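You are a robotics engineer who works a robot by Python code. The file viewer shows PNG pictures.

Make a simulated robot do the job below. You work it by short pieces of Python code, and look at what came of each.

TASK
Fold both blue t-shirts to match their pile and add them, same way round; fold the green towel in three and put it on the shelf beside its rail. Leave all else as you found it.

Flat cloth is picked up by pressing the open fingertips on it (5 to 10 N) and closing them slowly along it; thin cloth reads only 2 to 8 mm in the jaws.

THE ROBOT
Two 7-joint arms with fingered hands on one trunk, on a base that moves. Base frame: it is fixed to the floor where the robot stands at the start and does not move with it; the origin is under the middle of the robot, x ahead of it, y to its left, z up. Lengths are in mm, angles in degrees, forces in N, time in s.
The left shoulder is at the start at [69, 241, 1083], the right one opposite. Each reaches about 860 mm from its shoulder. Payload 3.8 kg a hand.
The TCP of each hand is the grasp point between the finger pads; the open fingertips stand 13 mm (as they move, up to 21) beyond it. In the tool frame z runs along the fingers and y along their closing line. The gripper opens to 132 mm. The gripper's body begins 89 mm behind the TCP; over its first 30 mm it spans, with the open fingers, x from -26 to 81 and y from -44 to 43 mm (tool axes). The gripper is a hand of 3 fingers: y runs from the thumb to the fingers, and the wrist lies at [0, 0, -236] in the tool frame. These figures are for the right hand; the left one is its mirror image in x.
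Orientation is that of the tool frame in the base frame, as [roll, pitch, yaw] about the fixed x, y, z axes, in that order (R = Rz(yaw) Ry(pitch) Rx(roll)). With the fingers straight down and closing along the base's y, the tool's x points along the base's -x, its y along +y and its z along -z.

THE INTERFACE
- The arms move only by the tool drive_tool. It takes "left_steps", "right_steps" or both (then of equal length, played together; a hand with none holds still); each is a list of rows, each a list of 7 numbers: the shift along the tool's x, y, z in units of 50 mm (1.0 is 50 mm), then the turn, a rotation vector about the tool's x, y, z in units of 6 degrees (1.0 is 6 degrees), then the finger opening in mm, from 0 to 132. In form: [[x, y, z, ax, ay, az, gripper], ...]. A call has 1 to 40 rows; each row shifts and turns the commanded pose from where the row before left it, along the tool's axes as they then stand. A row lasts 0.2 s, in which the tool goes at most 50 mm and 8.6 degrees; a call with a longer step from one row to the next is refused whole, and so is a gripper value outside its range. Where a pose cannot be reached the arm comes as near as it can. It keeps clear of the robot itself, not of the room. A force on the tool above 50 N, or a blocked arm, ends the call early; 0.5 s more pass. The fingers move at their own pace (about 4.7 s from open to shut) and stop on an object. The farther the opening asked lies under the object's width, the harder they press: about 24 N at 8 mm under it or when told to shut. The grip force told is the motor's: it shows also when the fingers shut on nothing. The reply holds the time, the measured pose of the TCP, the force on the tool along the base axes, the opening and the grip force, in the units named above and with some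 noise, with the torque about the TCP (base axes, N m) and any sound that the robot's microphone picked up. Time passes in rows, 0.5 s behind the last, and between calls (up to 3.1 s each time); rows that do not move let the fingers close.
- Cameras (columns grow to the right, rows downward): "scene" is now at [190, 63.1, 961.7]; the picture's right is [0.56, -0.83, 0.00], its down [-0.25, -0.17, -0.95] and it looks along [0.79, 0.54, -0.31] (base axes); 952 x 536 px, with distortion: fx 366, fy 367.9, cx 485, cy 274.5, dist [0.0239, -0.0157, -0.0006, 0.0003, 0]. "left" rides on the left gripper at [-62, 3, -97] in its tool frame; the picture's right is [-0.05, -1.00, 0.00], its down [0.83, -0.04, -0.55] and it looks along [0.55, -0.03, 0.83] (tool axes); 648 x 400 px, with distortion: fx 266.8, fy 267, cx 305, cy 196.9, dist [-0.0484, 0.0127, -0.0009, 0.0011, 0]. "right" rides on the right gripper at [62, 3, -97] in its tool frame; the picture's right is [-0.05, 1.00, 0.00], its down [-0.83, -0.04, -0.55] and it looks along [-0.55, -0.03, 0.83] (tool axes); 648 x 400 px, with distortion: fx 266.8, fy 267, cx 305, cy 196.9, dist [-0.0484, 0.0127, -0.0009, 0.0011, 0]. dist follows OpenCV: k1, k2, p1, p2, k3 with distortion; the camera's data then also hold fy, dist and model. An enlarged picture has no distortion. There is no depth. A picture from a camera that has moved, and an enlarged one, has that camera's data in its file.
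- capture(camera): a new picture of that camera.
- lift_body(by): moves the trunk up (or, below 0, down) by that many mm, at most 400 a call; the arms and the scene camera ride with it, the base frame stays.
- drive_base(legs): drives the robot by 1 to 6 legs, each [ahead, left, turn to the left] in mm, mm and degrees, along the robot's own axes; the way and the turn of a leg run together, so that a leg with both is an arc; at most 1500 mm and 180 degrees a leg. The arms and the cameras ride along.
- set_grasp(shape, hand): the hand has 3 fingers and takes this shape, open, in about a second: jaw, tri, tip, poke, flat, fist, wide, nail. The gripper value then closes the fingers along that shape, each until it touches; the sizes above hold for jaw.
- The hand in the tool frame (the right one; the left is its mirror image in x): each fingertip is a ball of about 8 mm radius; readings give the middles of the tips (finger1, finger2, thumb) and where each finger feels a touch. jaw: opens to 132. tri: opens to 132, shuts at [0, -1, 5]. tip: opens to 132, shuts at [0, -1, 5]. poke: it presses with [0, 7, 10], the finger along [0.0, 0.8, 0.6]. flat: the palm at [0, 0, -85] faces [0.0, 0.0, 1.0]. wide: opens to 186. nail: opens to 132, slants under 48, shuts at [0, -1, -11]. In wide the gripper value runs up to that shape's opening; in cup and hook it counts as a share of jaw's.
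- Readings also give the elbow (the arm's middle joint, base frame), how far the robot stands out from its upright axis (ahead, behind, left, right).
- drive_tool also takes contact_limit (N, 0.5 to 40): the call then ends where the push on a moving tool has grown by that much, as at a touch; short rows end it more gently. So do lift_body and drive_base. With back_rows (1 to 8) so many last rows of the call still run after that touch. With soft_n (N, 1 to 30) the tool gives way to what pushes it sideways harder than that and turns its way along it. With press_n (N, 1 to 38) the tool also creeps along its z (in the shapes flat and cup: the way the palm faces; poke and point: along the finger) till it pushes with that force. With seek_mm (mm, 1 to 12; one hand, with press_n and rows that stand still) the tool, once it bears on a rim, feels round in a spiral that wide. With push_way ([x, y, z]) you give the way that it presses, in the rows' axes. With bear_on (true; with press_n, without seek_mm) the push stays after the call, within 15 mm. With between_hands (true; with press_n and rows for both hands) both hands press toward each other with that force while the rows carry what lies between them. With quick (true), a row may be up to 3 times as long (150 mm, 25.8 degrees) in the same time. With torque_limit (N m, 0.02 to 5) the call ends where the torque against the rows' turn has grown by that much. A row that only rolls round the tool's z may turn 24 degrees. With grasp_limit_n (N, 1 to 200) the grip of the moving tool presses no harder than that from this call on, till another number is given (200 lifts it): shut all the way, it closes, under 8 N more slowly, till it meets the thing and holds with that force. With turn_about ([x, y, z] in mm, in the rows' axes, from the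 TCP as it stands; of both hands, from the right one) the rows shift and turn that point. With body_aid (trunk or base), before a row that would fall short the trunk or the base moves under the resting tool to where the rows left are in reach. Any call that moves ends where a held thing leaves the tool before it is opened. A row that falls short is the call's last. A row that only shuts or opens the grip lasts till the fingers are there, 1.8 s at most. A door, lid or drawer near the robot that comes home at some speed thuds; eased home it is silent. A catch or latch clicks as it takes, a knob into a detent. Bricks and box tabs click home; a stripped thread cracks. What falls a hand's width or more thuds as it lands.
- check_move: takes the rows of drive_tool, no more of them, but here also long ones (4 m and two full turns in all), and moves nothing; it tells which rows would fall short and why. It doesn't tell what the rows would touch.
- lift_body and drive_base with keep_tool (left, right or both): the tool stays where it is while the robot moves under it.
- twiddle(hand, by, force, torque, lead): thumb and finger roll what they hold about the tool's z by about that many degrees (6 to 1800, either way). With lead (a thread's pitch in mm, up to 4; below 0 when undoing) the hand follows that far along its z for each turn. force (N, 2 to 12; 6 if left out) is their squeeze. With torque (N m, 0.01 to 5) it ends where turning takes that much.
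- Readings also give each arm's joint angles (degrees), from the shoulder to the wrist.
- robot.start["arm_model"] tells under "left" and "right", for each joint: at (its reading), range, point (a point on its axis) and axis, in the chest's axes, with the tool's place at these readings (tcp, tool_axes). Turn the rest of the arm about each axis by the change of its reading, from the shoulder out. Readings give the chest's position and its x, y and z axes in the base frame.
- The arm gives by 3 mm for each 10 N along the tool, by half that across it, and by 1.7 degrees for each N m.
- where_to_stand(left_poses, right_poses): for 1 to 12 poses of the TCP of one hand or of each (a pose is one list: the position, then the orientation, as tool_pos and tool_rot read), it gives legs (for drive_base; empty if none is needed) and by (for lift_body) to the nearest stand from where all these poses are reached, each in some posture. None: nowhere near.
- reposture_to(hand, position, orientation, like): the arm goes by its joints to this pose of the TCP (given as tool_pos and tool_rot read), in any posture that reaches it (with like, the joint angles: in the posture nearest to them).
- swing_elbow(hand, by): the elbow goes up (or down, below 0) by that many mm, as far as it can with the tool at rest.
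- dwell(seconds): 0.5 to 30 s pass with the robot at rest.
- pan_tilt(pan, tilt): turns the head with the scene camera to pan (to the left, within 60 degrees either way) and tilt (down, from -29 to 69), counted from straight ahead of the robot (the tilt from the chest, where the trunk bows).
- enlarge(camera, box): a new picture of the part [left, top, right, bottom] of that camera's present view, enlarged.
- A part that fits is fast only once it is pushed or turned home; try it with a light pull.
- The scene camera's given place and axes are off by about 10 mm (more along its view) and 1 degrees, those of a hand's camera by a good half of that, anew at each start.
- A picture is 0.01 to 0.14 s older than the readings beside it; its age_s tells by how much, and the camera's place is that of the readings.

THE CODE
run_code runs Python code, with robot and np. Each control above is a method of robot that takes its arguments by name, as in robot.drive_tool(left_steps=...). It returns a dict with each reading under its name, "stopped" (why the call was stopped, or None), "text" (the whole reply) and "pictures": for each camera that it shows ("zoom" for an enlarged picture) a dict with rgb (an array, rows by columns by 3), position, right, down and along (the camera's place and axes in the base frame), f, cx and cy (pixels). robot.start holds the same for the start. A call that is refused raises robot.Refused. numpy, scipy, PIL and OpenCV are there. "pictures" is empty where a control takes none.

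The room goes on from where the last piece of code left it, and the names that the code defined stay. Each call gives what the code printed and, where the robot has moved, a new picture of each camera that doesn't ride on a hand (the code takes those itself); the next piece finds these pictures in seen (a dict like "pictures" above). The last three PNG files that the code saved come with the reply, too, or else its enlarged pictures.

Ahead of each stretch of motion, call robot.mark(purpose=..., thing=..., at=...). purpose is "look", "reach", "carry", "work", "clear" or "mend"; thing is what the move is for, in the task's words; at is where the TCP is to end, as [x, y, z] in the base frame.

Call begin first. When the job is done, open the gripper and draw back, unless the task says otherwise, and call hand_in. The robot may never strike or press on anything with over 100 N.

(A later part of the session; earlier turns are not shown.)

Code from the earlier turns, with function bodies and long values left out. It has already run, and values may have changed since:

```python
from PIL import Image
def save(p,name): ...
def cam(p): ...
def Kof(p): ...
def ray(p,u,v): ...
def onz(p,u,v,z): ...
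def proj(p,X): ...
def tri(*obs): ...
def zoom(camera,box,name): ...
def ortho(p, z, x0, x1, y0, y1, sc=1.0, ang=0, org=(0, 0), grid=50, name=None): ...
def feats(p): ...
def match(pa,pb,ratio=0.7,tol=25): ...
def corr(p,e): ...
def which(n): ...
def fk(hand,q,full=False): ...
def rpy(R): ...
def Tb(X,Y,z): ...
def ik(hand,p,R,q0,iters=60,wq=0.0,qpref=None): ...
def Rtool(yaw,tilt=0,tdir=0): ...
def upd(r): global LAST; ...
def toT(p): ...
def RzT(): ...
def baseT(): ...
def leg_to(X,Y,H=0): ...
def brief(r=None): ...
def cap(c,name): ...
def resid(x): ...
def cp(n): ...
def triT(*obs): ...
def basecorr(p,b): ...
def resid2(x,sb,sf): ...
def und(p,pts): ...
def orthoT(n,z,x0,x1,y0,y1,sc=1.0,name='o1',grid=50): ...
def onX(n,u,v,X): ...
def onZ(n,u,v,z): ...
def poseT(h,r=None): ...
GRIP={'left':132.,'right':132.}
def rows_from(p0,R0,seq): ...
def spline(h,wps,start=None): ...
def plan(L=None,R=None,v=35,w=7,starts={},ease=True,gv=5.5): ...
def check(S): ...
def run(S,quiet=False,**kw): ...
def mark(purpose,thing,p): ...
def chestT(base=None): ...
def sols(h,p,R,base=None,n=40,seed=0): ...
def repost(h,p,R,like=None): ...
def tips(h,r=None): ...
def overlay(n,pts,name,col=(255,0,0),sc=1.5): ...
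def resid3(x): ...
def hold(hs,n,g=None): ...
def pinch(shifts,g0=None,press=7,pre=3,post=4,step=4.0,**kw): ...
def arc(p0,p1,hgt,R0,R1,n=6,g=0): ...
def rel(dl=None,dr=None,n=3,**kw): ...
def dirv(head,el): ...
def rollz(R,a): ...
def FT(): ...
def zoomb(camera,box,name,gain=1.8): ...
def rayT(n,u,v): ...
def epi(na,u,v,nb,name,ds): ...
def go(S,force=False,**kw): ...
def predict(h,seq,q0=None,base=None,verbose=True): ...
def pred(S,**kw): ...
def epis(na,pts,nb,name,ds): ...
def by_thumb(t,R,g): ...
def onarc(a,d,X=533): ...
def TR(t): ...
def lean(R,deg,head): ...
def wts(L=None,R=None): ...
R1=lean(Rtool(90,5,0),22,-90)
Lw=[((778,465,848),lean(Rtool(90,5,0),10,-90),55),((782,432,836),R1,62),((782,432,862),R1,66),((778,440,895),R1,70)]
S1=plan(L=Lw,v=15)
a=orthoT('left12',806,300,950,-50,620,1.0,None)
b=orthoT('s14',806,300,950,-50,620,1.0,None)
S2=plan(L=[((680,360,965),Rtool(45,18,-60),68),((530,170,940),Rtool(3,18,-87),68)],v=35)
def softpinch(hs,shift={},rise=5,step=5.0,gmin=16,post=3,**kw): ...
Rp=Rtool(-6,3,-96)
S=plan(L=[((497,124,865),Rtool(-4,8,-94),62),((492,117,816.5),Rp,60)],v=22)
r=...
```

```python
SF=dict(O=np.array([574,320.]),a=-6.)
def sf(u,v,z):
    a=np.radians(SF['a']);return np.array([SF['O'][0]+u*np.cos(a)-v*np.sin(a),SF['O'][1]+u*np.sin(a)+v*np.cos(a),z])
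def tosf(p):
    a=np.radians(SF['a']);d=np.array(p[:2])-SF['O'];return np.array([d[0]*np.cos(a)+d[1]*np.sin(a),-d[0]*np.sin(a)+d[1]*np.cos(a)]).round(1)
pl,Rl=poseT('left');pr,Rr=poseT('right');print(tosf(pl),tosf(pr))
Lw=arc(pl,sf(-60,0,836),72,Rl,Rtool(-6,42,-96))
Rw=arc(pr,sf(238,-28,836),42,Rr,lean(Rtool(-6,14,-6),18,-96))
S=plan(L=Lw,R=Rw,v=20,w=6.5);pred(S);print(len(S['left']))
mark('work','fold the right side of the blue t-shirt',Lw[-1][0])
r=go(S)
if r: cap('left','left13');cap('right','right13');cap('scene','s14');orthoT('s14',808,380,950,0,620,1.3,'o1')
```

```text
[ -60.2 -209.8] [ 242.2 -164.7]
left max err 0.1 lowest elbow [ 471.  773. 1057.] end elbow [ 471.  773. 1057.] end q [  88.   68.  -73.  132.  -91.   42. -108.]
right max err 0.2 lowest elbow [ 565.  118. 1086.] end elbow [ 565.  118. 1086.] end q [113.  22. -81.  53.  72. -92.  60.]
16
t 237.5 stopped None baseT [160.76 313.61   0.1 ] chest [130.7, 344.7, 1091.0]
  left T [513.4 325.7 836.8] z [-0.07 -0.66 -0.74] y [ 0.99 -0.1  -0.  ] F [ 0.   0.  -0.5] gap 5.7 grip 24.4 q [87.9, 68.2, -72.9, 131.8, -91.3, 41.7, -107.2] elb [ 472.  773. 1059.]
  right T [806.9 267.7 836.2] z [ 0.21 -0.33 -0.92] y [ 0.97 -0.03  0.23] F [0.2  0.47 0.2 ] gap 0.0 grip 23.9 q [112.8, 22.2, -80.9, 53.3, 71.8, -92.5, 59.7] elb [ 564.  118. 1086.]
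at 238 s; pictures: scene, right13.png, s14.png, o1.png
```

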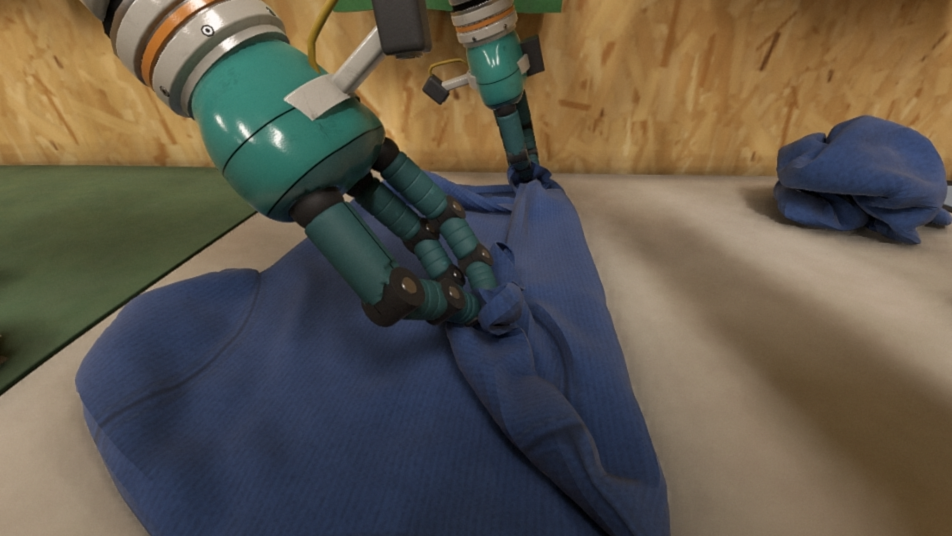

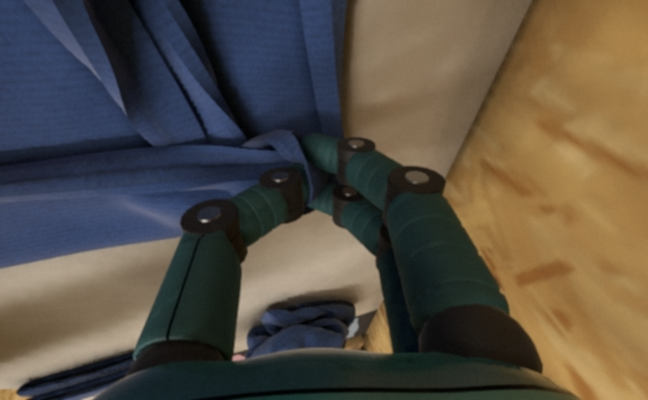

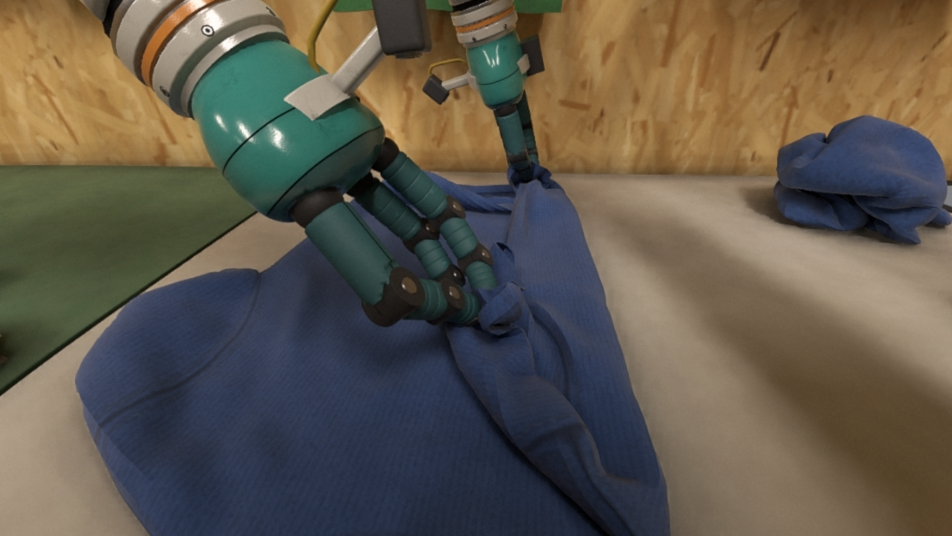

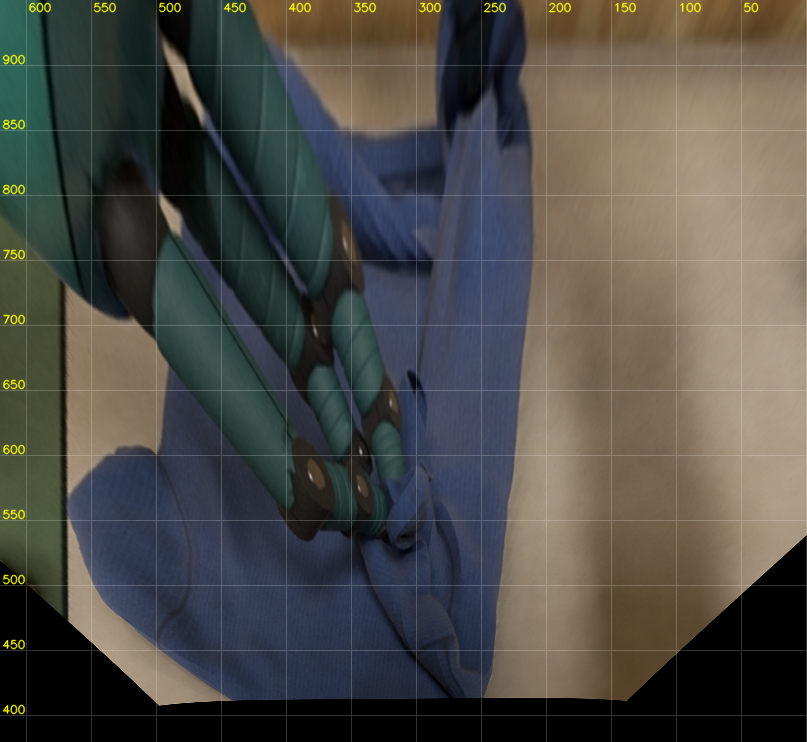

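```python
pl,Rl=poseT('left');pr,Rr=poseT('right');Rl2=Rtool(-6,54,-96)
Lw=[(sf(-60,6,836),Rl2,0),(sf(-60,12,836),Rl2,45),(sf(-60,45,870),Rl2,55)]
Rw=[(pr+[4,0,-2],Rr,0),(pr+[6,0,-2],Rr,42),(pr+[4,-4,40],Rr,50)]
S=plan(L=Lw,R=Rw,v=20);pred(S)
mark('clear','right side of the blue t-shirt',Lw[-1][0])
r=go(S)
if r: cap('left','left13');cap('right','right13')
```

```text
left max err 0.3 lowest elbow [ 439.  799. 1038.] end elbow [ 409.  824. 1067.] end q [  76.   81.  -63.  131.  -63.   35. -140.]
right max err 0.3 lowest elbow [ 564.  124. 1084.] end elbow [ 565.  115. 1108.] end q [116.  24. -80.  53.  73. -96.  58.]
t 243.0 stopped None baseT [160.76 313.61   0.1 ] chest [130.7, 344.6, 1090.9]
  left T [518.3 371.  870.4] z [-0.08 -0.8  -0.59] y [ 0.99 -0.1   0.  ] F [-0.04 -0.2  -0.6 ] gap 53.8 grip 0.0 q [74.8, 80.6, -61.7, 131.2, -64.0, 35.8, -138.7] elb [ 408.  825. 1065.]
  right T [811.4 263.1 876. ] z [ 0.21 -0.32 -0.92] y [ 0.97 -0.03  0.23] F [0.2  0.47 0.  ] gap 48.6 grip 0.1 q [115.6, 23.6, -78.7, 53.2, 72.6, -95.9, 57.7] elb [ 565.  116. 1106.]
at 243 s; pictures: scene, left13.png, right13.png
```

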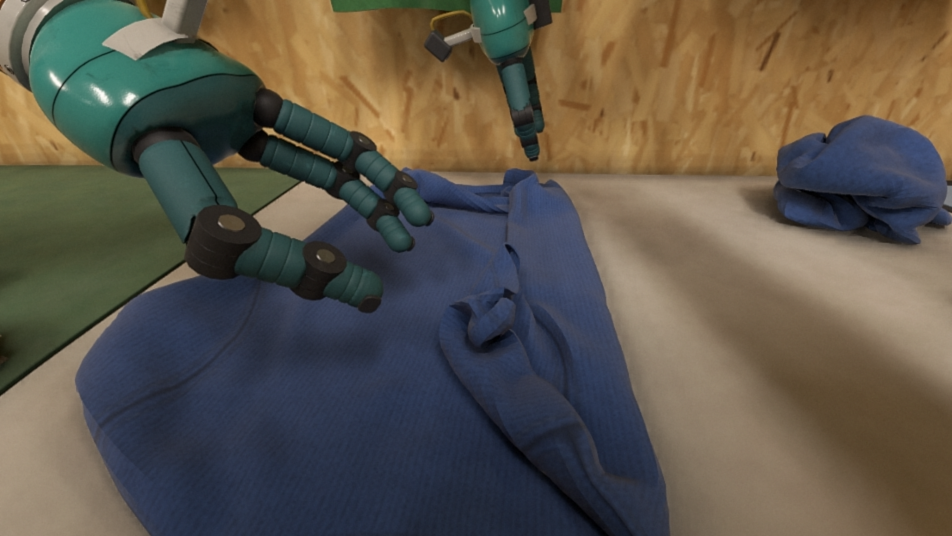

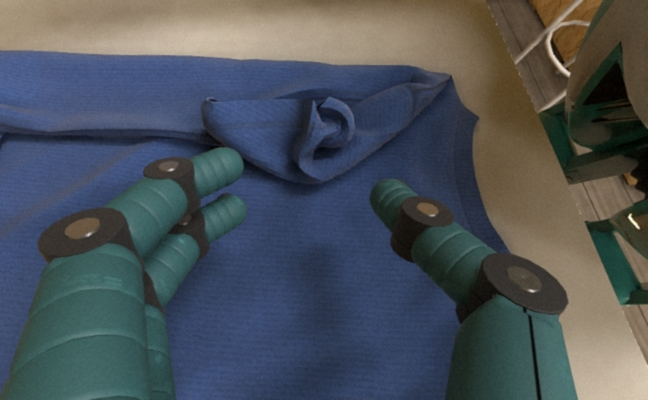

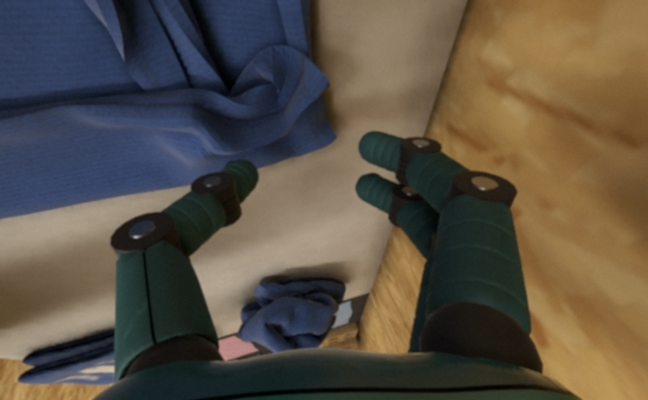

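```python
zoomb('scene',[410,250,590,380],'z1',1.5);zoomb('left',[190,60,440,210],'z2',1.6)
print(triT(('z2',348,103),('z1',535,170)))
cap('scene','s14');orthoT('left13',815,350,650,200,420,3,'o1',grid=25);
```

```text
(array([503., 304., 857.]), [0.4, 0.4])
at 243 s; pictures: z2.png, s14.png, o1.png
```

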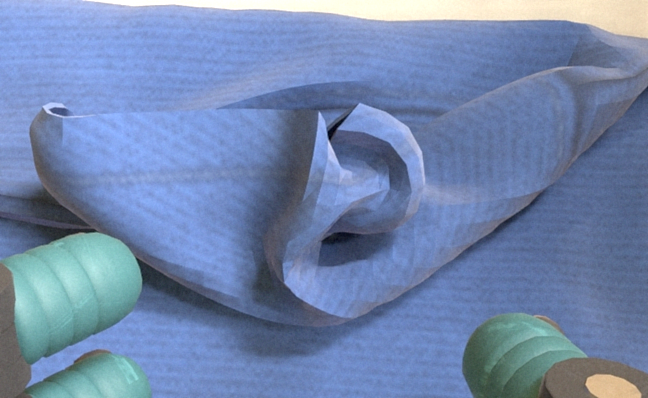

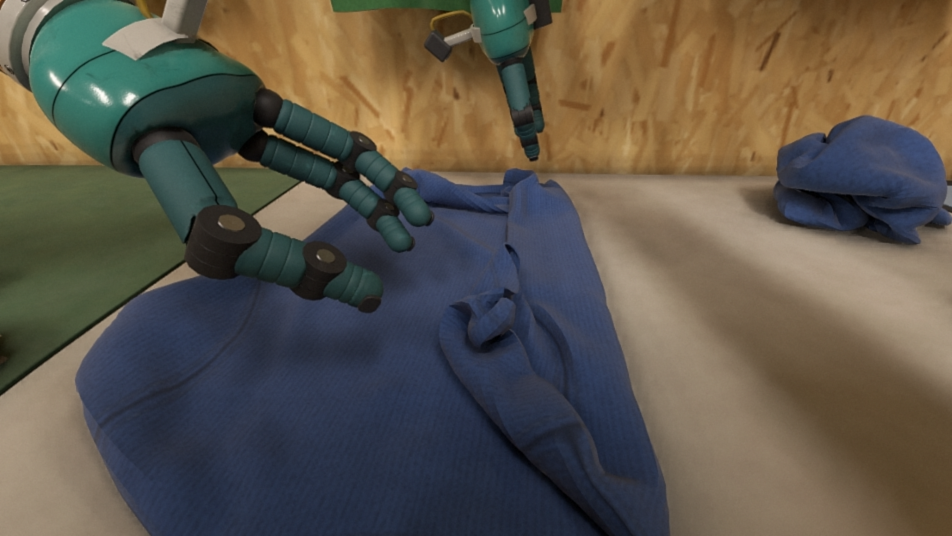

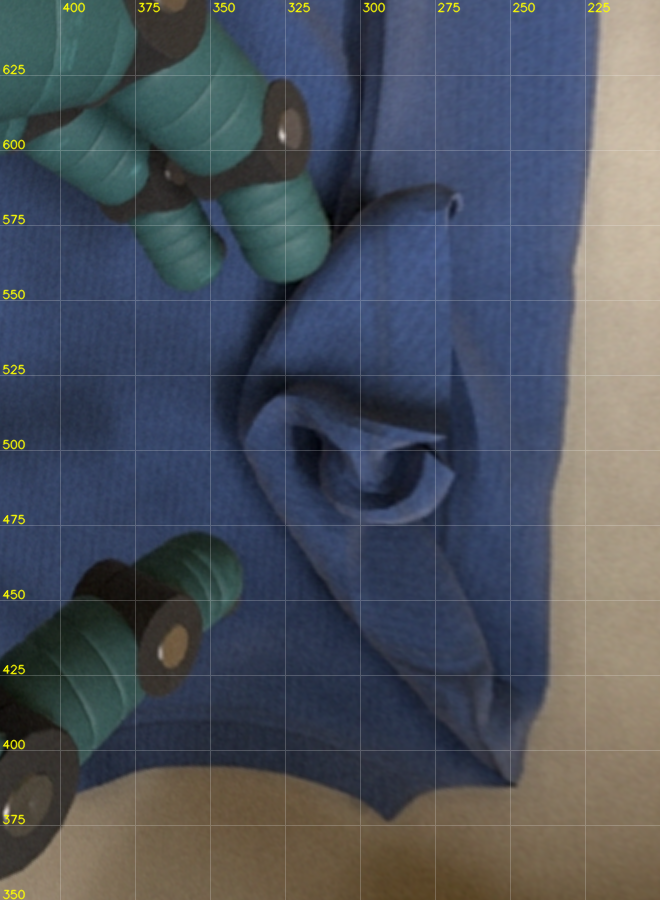

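```python
Rl3=Rtool(-6,40,-96)
S=plan(L=[((508,335,858),Rtool(-6,46,-96),50),((501,300,842),Rl3,48)],v=18);pred(S)
mark('work','flatten the sleeve of the blue t-shirt',(508,375,828))
r=go(S)
if r:
    cap('left','left13')
    p,R=poseT('left');r=run({'left':[(p,R,0)]*3});print(r['left_fingertips'])
    S=plan(L=[((504,335,852),Rtool(-6,48,-96),0),((508,372,833),Rtool(-6,54,-96),0)],v=14)
    r=go(S);cap('left','left14');zoomb('scene',[330,230,630,420],'z1',1.5)
```

```text
left max err 0.2 lowest elbow [ 494.  747. 1057.] end elbow [ 494.  747. 1057.] end q [ 91.  63. -74. 133. -98.  45. -97.]
t 244.8 stopped None baseT [160.76 313.61   0.1 ] chest [130.7, 344.6, 1091.1]
  left T [502.6 300.3 841.6] z [-0.07 -0.64 -0.77] y [ 0.99 -0.11  0.  ] F [-0.06 -0.29 -0.3 ] gap 48.1 grip 0.0 q [91.2, 62.8, -73.7, 132.9, -97.5, 44.8, -97.5] elb [ 494.  747. 1057.]
  right T [811.5 263.4 876. ] z [ 0.21 -0.33 -0.92] y [ 0.97 -0.03  0.23] F [0.28 0.35 0.1 ] gap 48.6 grip 0.1 q [115.6, 23.6, -78.8, 53.1, 72.5, -95.9, 57.7] elb [ 565.  116. 1106.]
t 247.8 stopped None baseT [160.76 313.61   0.1 ] chest [130.7, 344.6, 1091.1]
  left T [502.2 300.2 841.6] z [-0.07 -0.64 -0.77] y [ 0.99 -0.11  0.  ] F [-0.14 -0.18  0.  ] gap 0.0 grip 24.0 q [91.2, 62.8, -73.7, 132.9, -97.5, 44.8, -97.5] elb [ 493.  747. 1056.]
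  right T [811.6 263.3 875.9] z [ 0.21 -0.33 -0.92] y [ 0.97 -0.03  0.23] F [0.28 0.35 0.  ] gap 48.6 grip 0.1 q [115.6, 23.6, -78.8, 53.1, 72.5, -95.8, 57.7] elb [ 565.  116. 1106.]
[[-12.3, -2.8, 3.8], [12.5, 8.3, 6.8], [0.8, -3.2, 3.0]]
t 249.8 stopped None baseT [160.76 313.61   0.1 ] chest [130.7, 344.6, 1091.2]
  left T [508.  371.7 833. ] z [-0.08 -0.8  -0.59] y [ 0.99 -0.1   0.  ] F [ 0.63 -0.43 -0.6 ] gap 0.0 grip 24.5 q [72.6, 79.3, -67.0, 130.8, -67.5, 31.3, -141.6] elb [ 407.  824. 1052.]
  right T [811.6 263.2 876.1] z [ 0.21 -0.33 -0.92] y [ 0.97 -0.03  0.23] F [0.16 0.27 0.1 ] gap 48.6 grip 0.0 q [115.6, 23.6, -78.8, 53.1, 72.5, -95.8, 57.7] elb [ 565.  116. 1106.]
at 250 s; pictures: scene, left13.png, left14.png, z1.png
```

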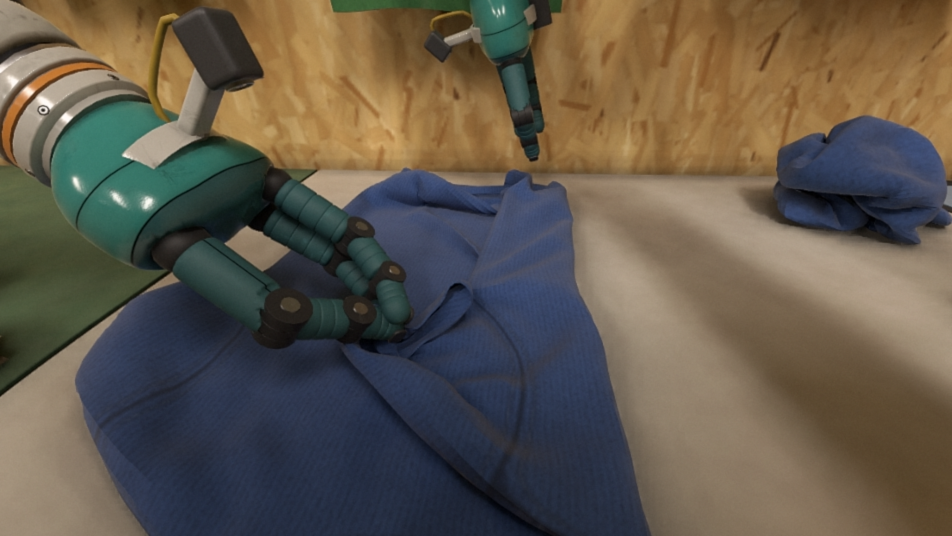

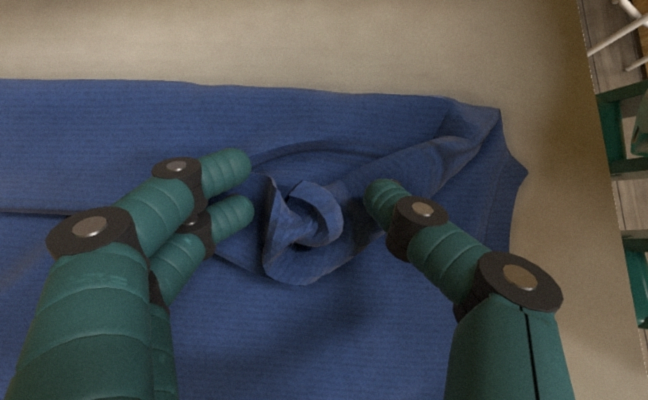

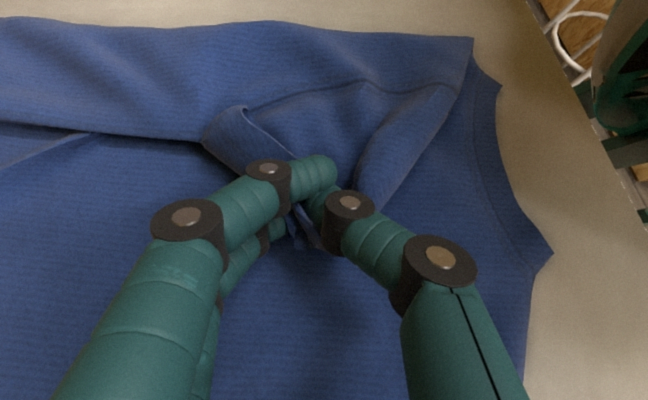

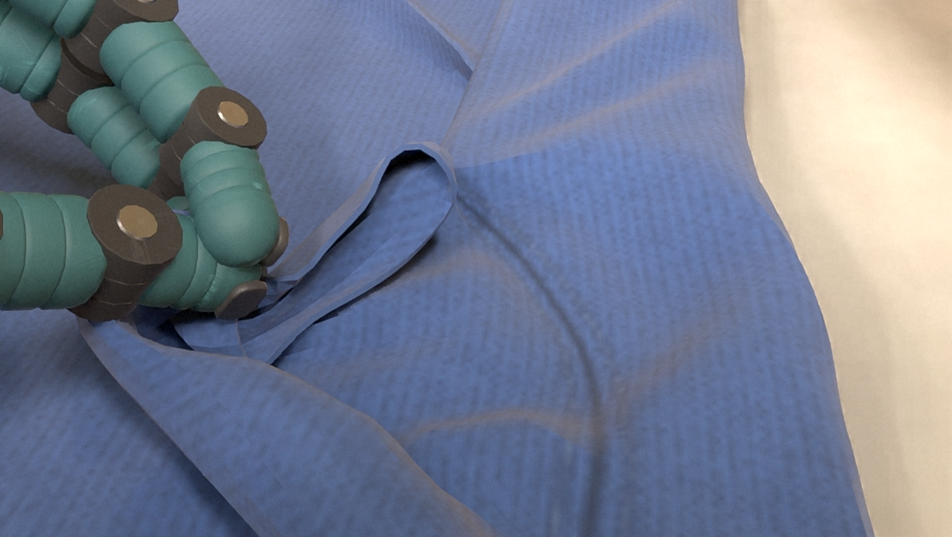

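```python
p,R=poseT('left')
S=plan(L=[(p+[0,-2,-6],R,0),(p+[0,2,-6],R,42),(p+[5,40,40],R,52)],v=18)
mark('clear','sleeve of the blue t-shirt',p+[5,40,40])
r=go(S);cap('left','left14');zoomb('scene',[330,230,630,420],'z1',1.5);orthoT('left14',812,350,650,200,450,3,'o1',grid=25);
```

```text
t 254.7 stopped None baseT [160.76 313.61   0.1 ] chest [130.7, 344.6, 1091.1]
  left T [512.4 412.4 873.6] z [-0.08 -0.8  -0.59] y [ 0.99 -0.1   0.  ] F [ 0.12  0.08 -0.2 ] gap 51.5 grip 0.0 q [69.5, 88.4, -58.2, 131.6, -53.1, 37.4, -151.6] elb [ 373.  845. 1087.]
  right T [811.6 263.2 875.9] z [ 0.21 -0.33 -0.92] y [ 0.97 -0.03  0.23] F [0.28 0.35 0.1 ] gap 48.6 grip 0.1 q [115.6, 23.6, -78.8, 53.1, 72.5, -95.8, 57.7] elb [ 565.  116. 1106.]
at 255 s; pictures: scene, left14.png, z1.png, o1.png
```

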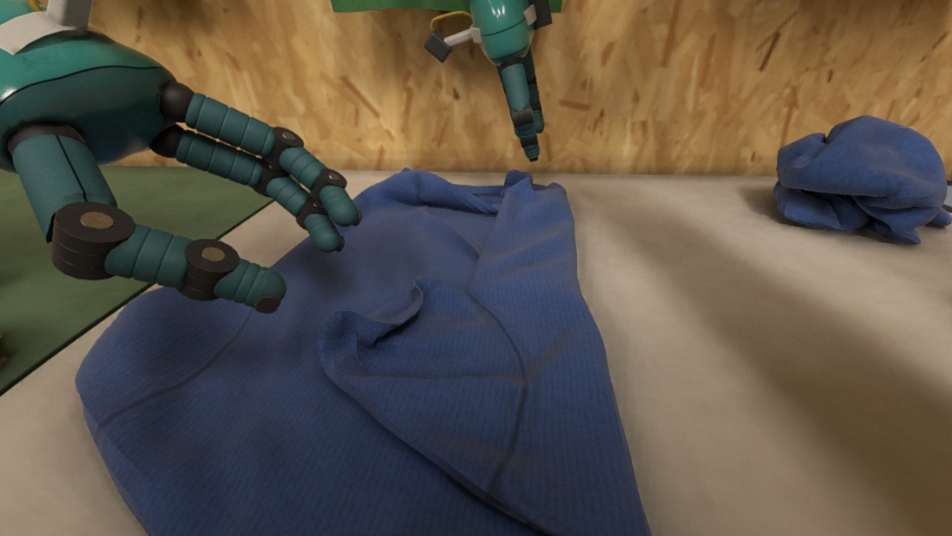

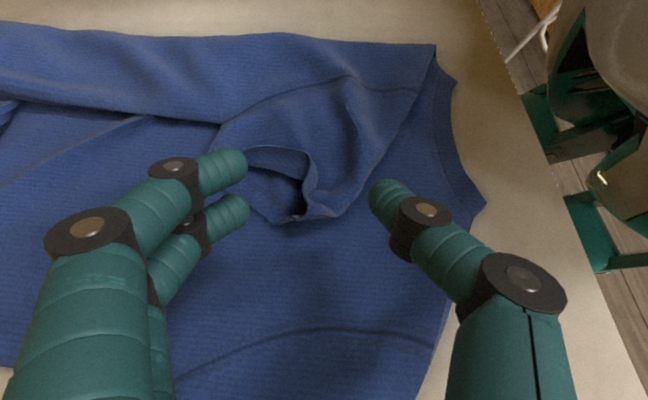

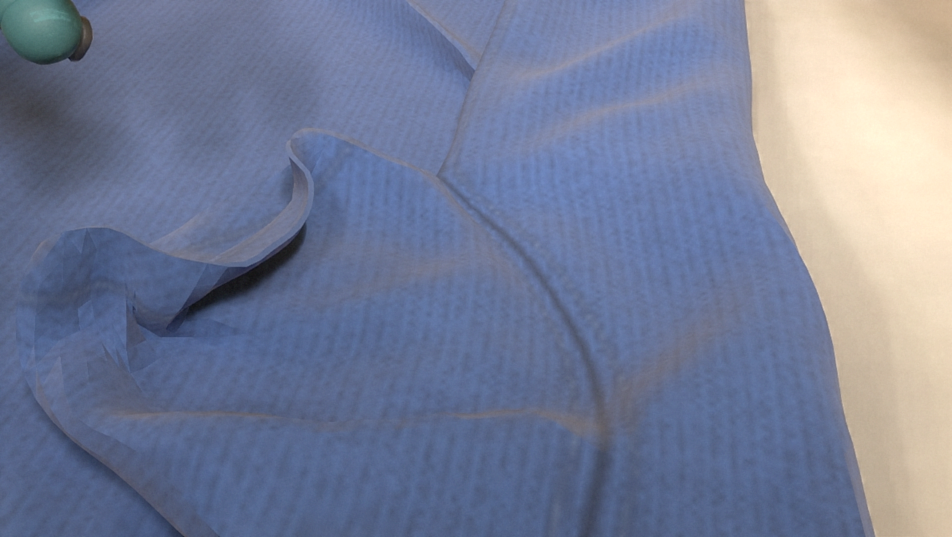

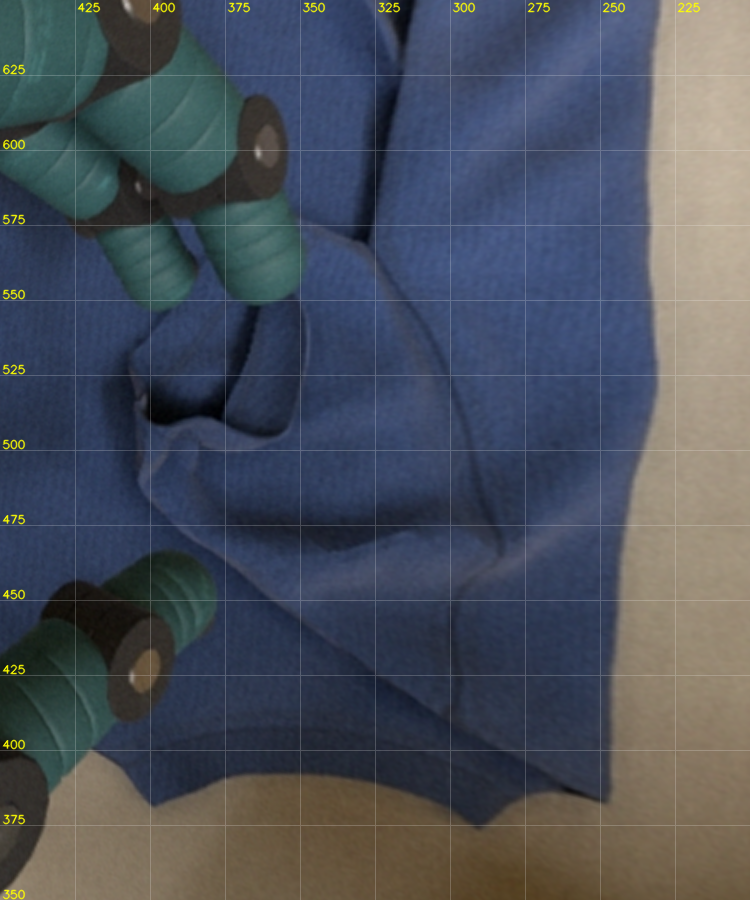

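```python
Lw=[((610,500,930),Rtool(-6,35,-96),55),((740,490,935),lean(Rtool(-6,22,-96),10,0),58),((775,450,905),lean(Rtool(-6,15,-96),14,0),58)]
Rw=[((690,230,915),Rtool(-6,8,0),55),((560,300,935),Rtool(-6,15,84),60),((530,470,915),Rtool(-6,20,84),62)]
S=plan(L=Lw,R=Rw,v=32);pred(S)
mark('reach','left hem corner and left sleeve of the blue t-shirt',Lw[-1][0])
r=go(S)
if r:
    cap('left','left14');cap('right','right14')
    a=orthoT('left14',815,640,900,300,560,2.4,None,grid=25);b=orthoT('right14',812,380,640,360,620,2.4,None,grid=25)
    Image.fromarray(np.concatenate([a,b],1)).save('o1.png')
```

```text
left max err 0.3 lowest elbow [ 369.  846. 1096.] end elbow [ 514.  721. 1107.] end q [ 103.   61.  -66.   88.  -88.   74. -137.]
right max err 0.3 lowest elbow [ 567.   98. 1086.] end elbow [ 567.   98. 1086.] end q [111.  25. -64. 106.  83. -81. 111.]
t 258.9 stopped None baseT [160.76 313.61   0.1 ] chest [130.6, 344.6, 1091.5]
  left T [776.  449.1 903.4] z [ 0.2  -0.27 -0.94] y [ 0.97 -0.1   0.24] F [-0.02 -0.1   0.3 ] gap 57.2 grip 0.0 q [103.3, 60.5, -67.0, 87.6, -87.6, 73.7, -137.8] elb [ 515.  720. 1108.]
  right T [529.1 469.3 915.7] z [ 0.03  0.34 -0.94] y [ 0.99 -0.1  -0.  ] F [-0.08  0.63  0.5 ] gap 60.6 grip 0.1 q [111.3, 25.6, -65.2, 106.3, 83.6, -80.3, 110.3] elb [ 567.   98. 1091.]
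at 259 s; pictures: scene, left14.png, right14.png, o1.png
```

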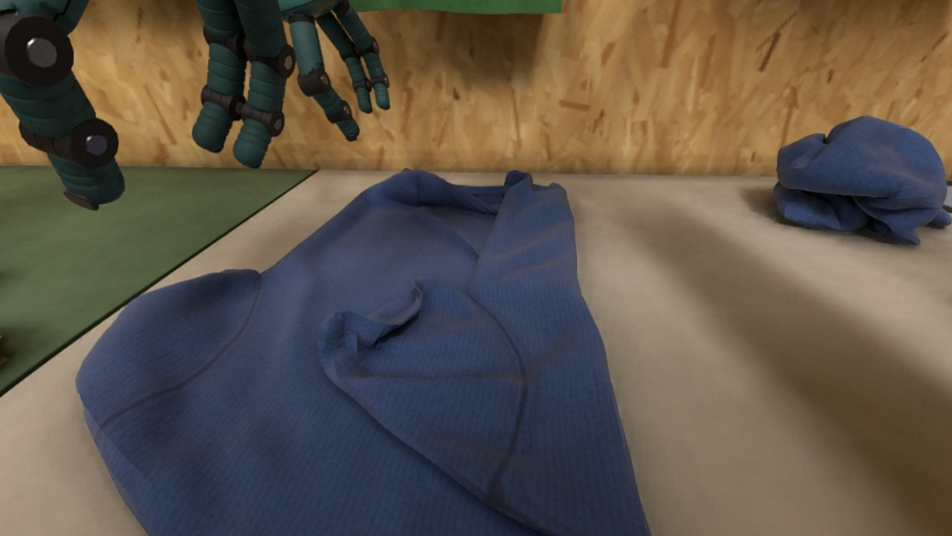

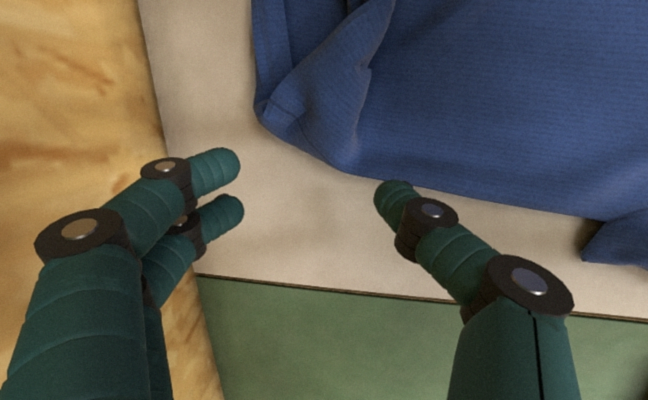

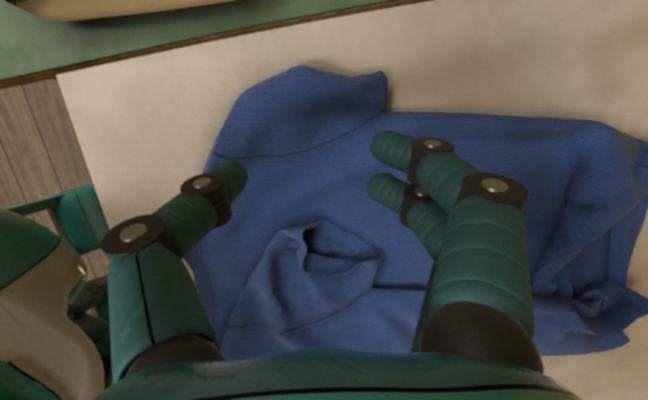

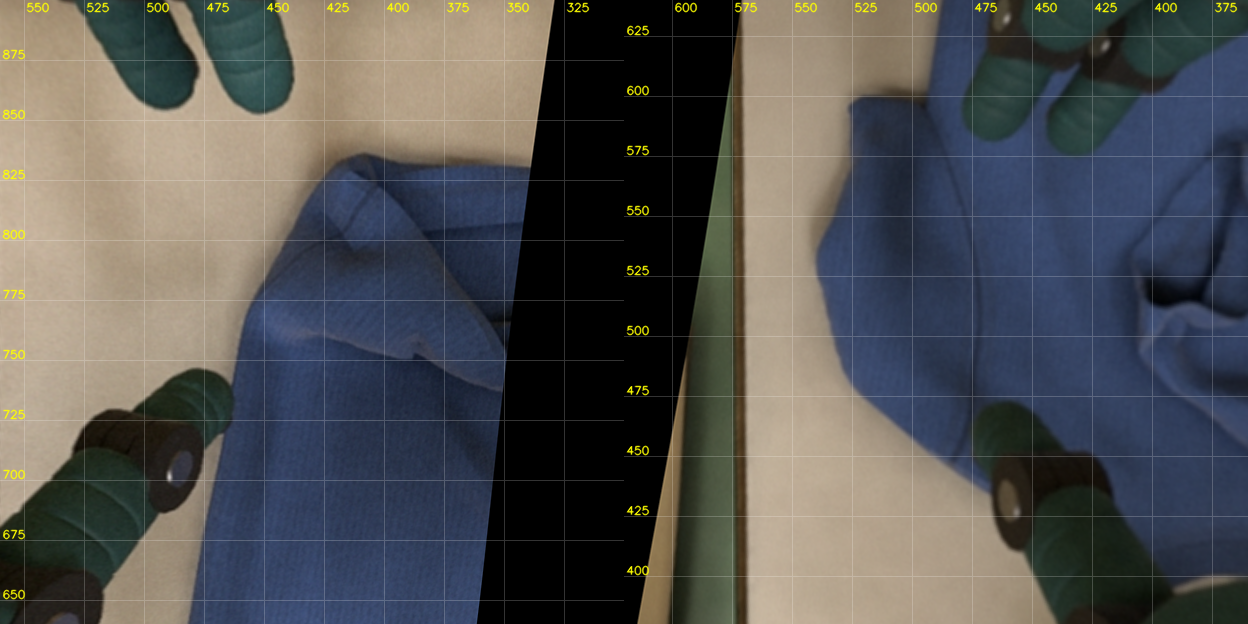

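```python
cap('scene','s');cap('left','l');cap('right','r')
brief()
print(tips('left'),tips('right'))
```

```text
t 258.9 stopped None baseT [160.76 313.61   0.1 ] chest [130.6, 344.6, 1091.5]
  left T [776.  449.1 903.4] z [ 0.2  -0.27 -0.94] y [ 0.97 -0.1   0.24] F [-0.02 -0.1   0.3 ] gap 57.2 grip 0.0 q [103.3, 60.5, -67.0, 87.6, -87.6, 73.7, -137.8] elb [ 515.  720. 1108.]
  right T [529.1 469.3 915.7] z [ 0.03  0.34 -0.94] y [ 0.99 -0.1  -0.  ] F [-0.08  0.63  0.5 ] gap 60.6 grip 0.1 q [111.3, 25.6, -65.2, 106.3, 83.6, -80.3, 110.3] elb [ 567.   98. 1091.]
[[809.88 431.45 910.19]
 [813.53 454.18 904.14]
 [740.11 451.17 890.59]] [[567.88 478.16 914.8 ]
 [566.   455.7  906.26]
 [489.89 474.27 912.31]]
at 259 s; pictures: s.png, l.png, r.png
```

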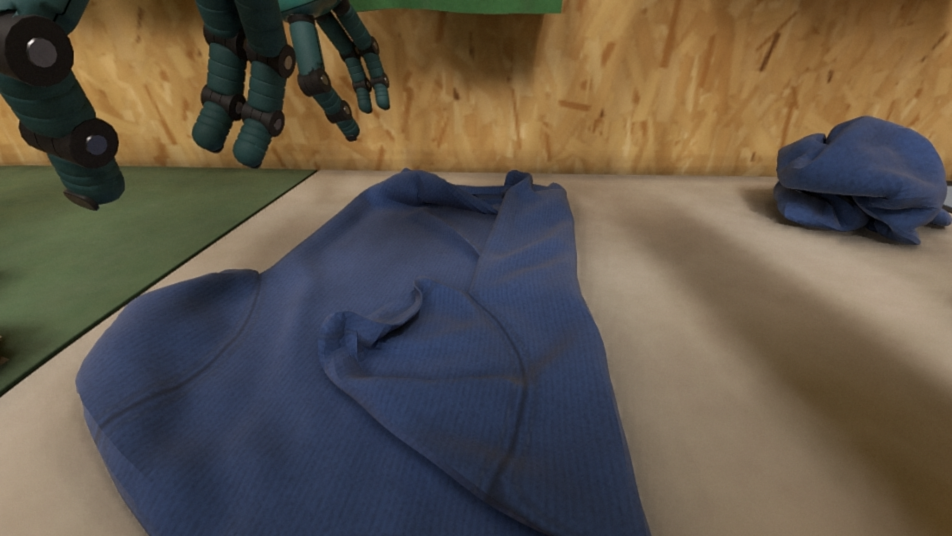

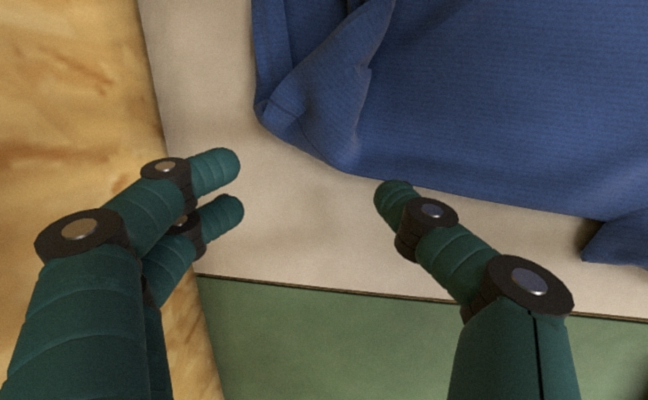

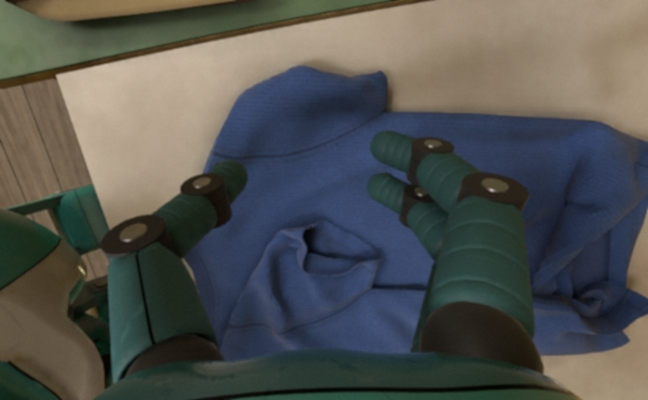

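```python
a=orthoT('r',810,330,900,180,600,1.3,None);b=orthoT('s',810,330,900,180,600,1.3,None);c=orthoT('l',810,330,900,180,600,1.3,None)
Image.fromarray(np.concatenate([a,b,c],1)).save('o1.png')
zoomb('left',[220,0,460,200],'zl');zoomb('right',[170,40,430,220],'zr');None
```

```text
at 259 s; pictures: o1.png, zl.png, zr.png
```

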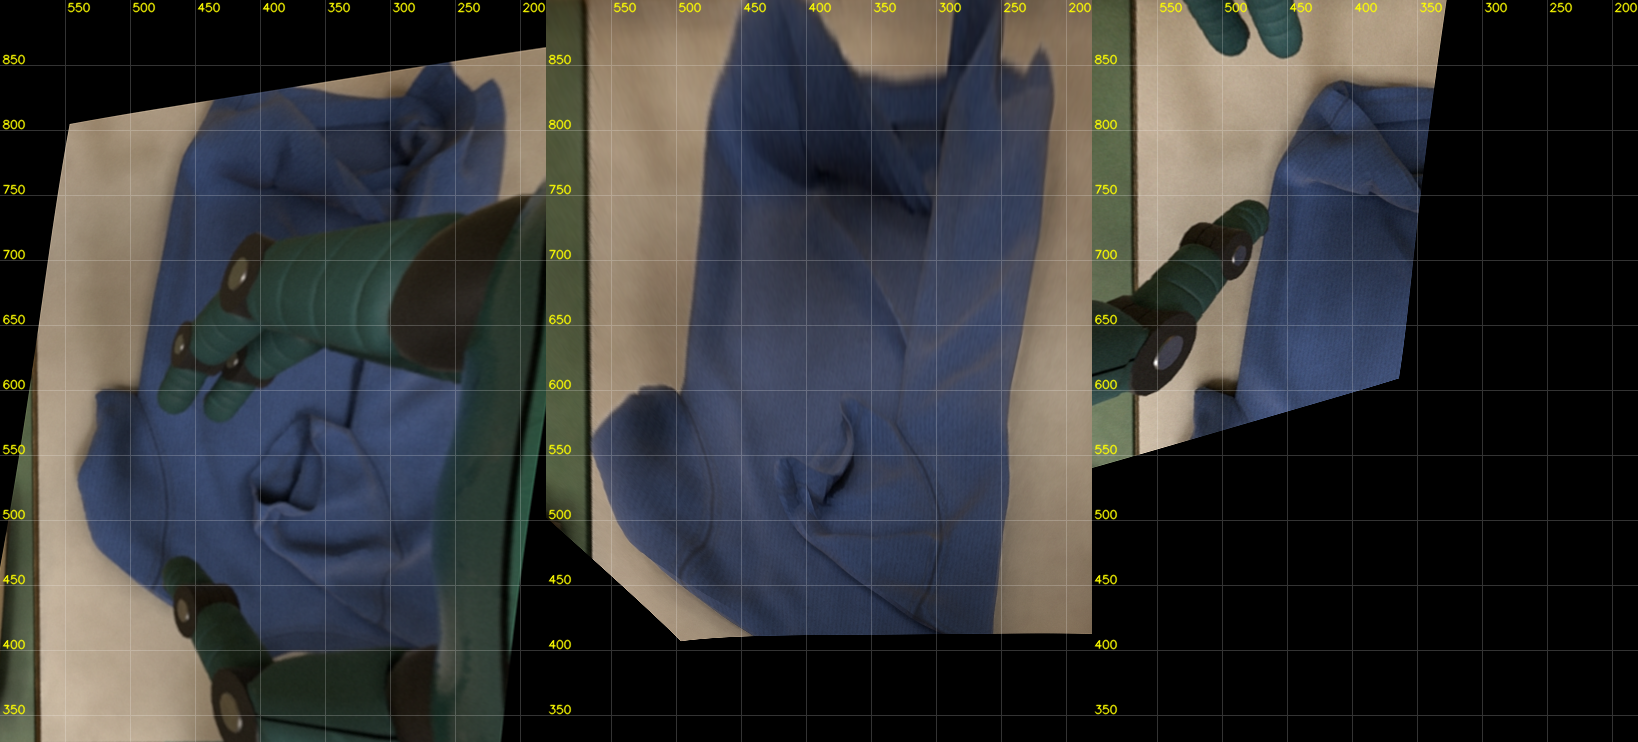

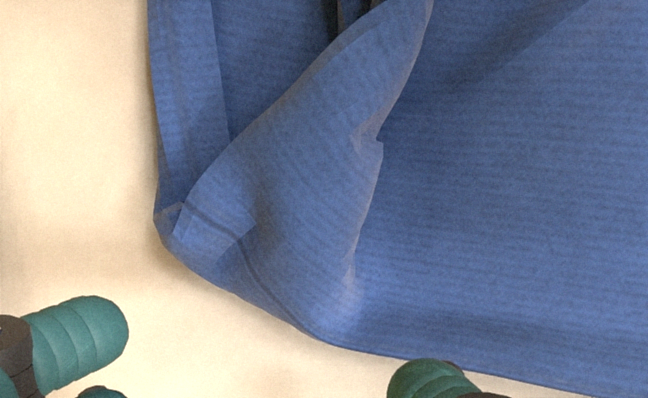

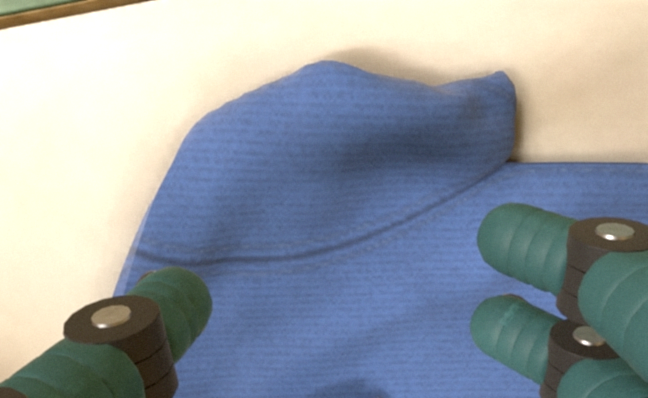

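```python
RL=lean(Rtool(-6,15,-96),14,0);RR=Rtool(-6,14,84)
S=plan(L=[((786,436,825),RL,56)],R=[((520,510,820),RR,62)],v=28)
pred(S)
mark('reach','left side of the first blue t-shirt',(786,436,825))
r=go(S)
print(tips('left'),tips('right'))
cap('left','l');cap('right','r');None
```

```text
left max err 0.1 lowest elbow [ 523.  705. 1071.] end elbow [ 523.  705. 1071.] end q [  98.   55.  -70.   84.  -93.   67. -138.]
right max err 0.2 lowest elbow [ 554.  157. 1051.] end elbow [ 554.  157. 1051.] end q [108.  14. -75.  94.  77. -77. 110.]
t 260.9 stopped None baseT [160.76 313.61   0.1 ] chest [130.7, 344.6, 1091.1]
  left T [785.8 436.9 824.8] z [ 0.2  -0.25 -0.95] y [ 0.97 -0.11  0.24] F [0.28 0.35 0.  ] gap 55.9 grip 0.1 q [97.8, 55.2, -69.9, 83.9, -93.4, 67.3, -138.1] elb [ 524.  704. 1069.]
  right T [520.3 510.5 819.7] z [ 0.03  0.25 -0.97] y [ 0.99 -0.11  0.01] F [-0.02  0.41  0.4 ] gap 60.6 grip 0.0 q [108.1, 13.7, -74.9, 94.6, 76.4, -77.2, 110.1] elb [ 554.  157. 1050.]
[[819.68 419.23 831.36]
 [823.31 442.05 825.64]
 [750.92 439.66 811.87]] [[559.11 519.07 817.84]
 [557.08 495.9  811.5 ]
 [481.09 515.41 815.96]]
at 261 s; pictures: scene, l.png, r.png
```

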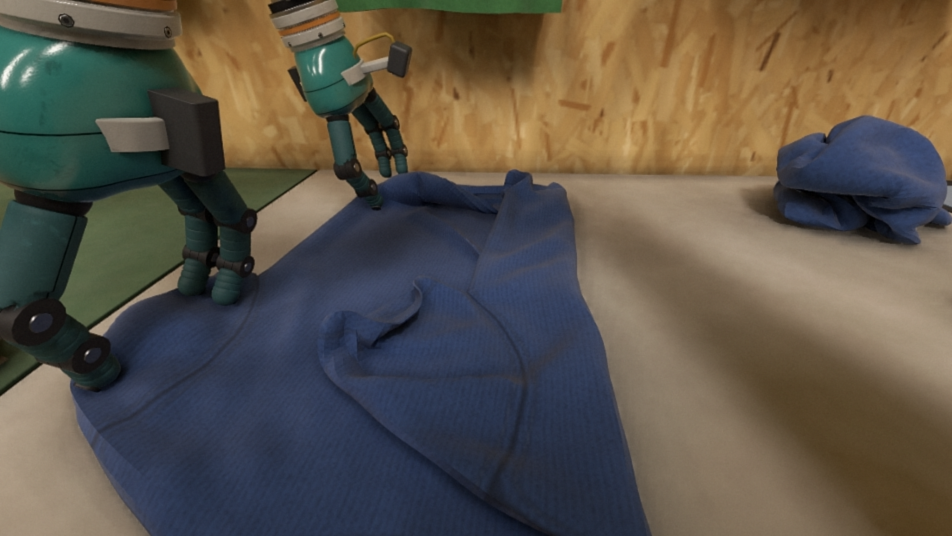

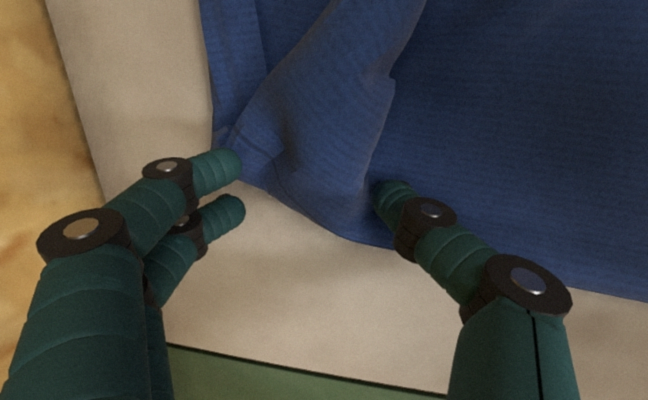

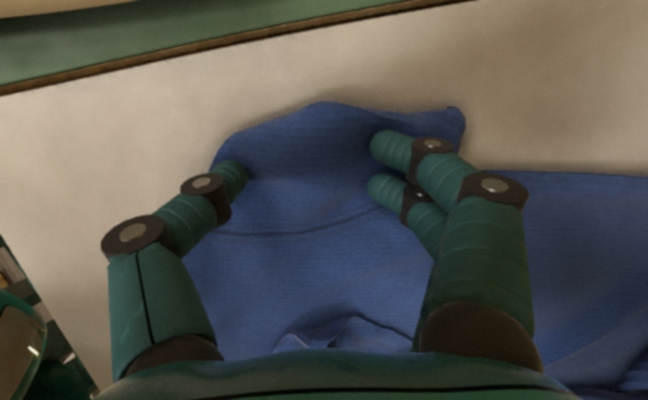

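```python
mark('work','fold the left side of the first blue t-shirt',(786,434,826))
r=softpinch(['left','right'],shift={'left':(0,-3,-6)})
cap('left','l');cap('right','r');None
```

```text
t 265.3 stopped None baseT [160.76 313.61   0.1 ] chest [130.7, 344.6, 1091.1]
  left T [785.1 435.1 824.6] z [ 0.21 -0.25 -0.95] y [ 0.97 -0.11  0.24] F [-0.73 -0.06 -0.4 ] gap 5.2 grip 24.3 q [97.9, 55.0, -70.0, 83.9, -93.6, 67.5, -137.8] elb [ 524.  703. 1069.]
  right T [520.  510.2 825.3] z [ 0.03  0.24 -0.97] y [ 0.99 -0.11  0.01] F [0.33 0.14 0.3 ] gap 7.8 grip 24.4 q [108.5, 13.9, -74.4, 94.9, 76.8, -77.7, 110.3] elb [ 555.  156. 1053.]
at 265 s; pictures: scene, l.png, r.png
```

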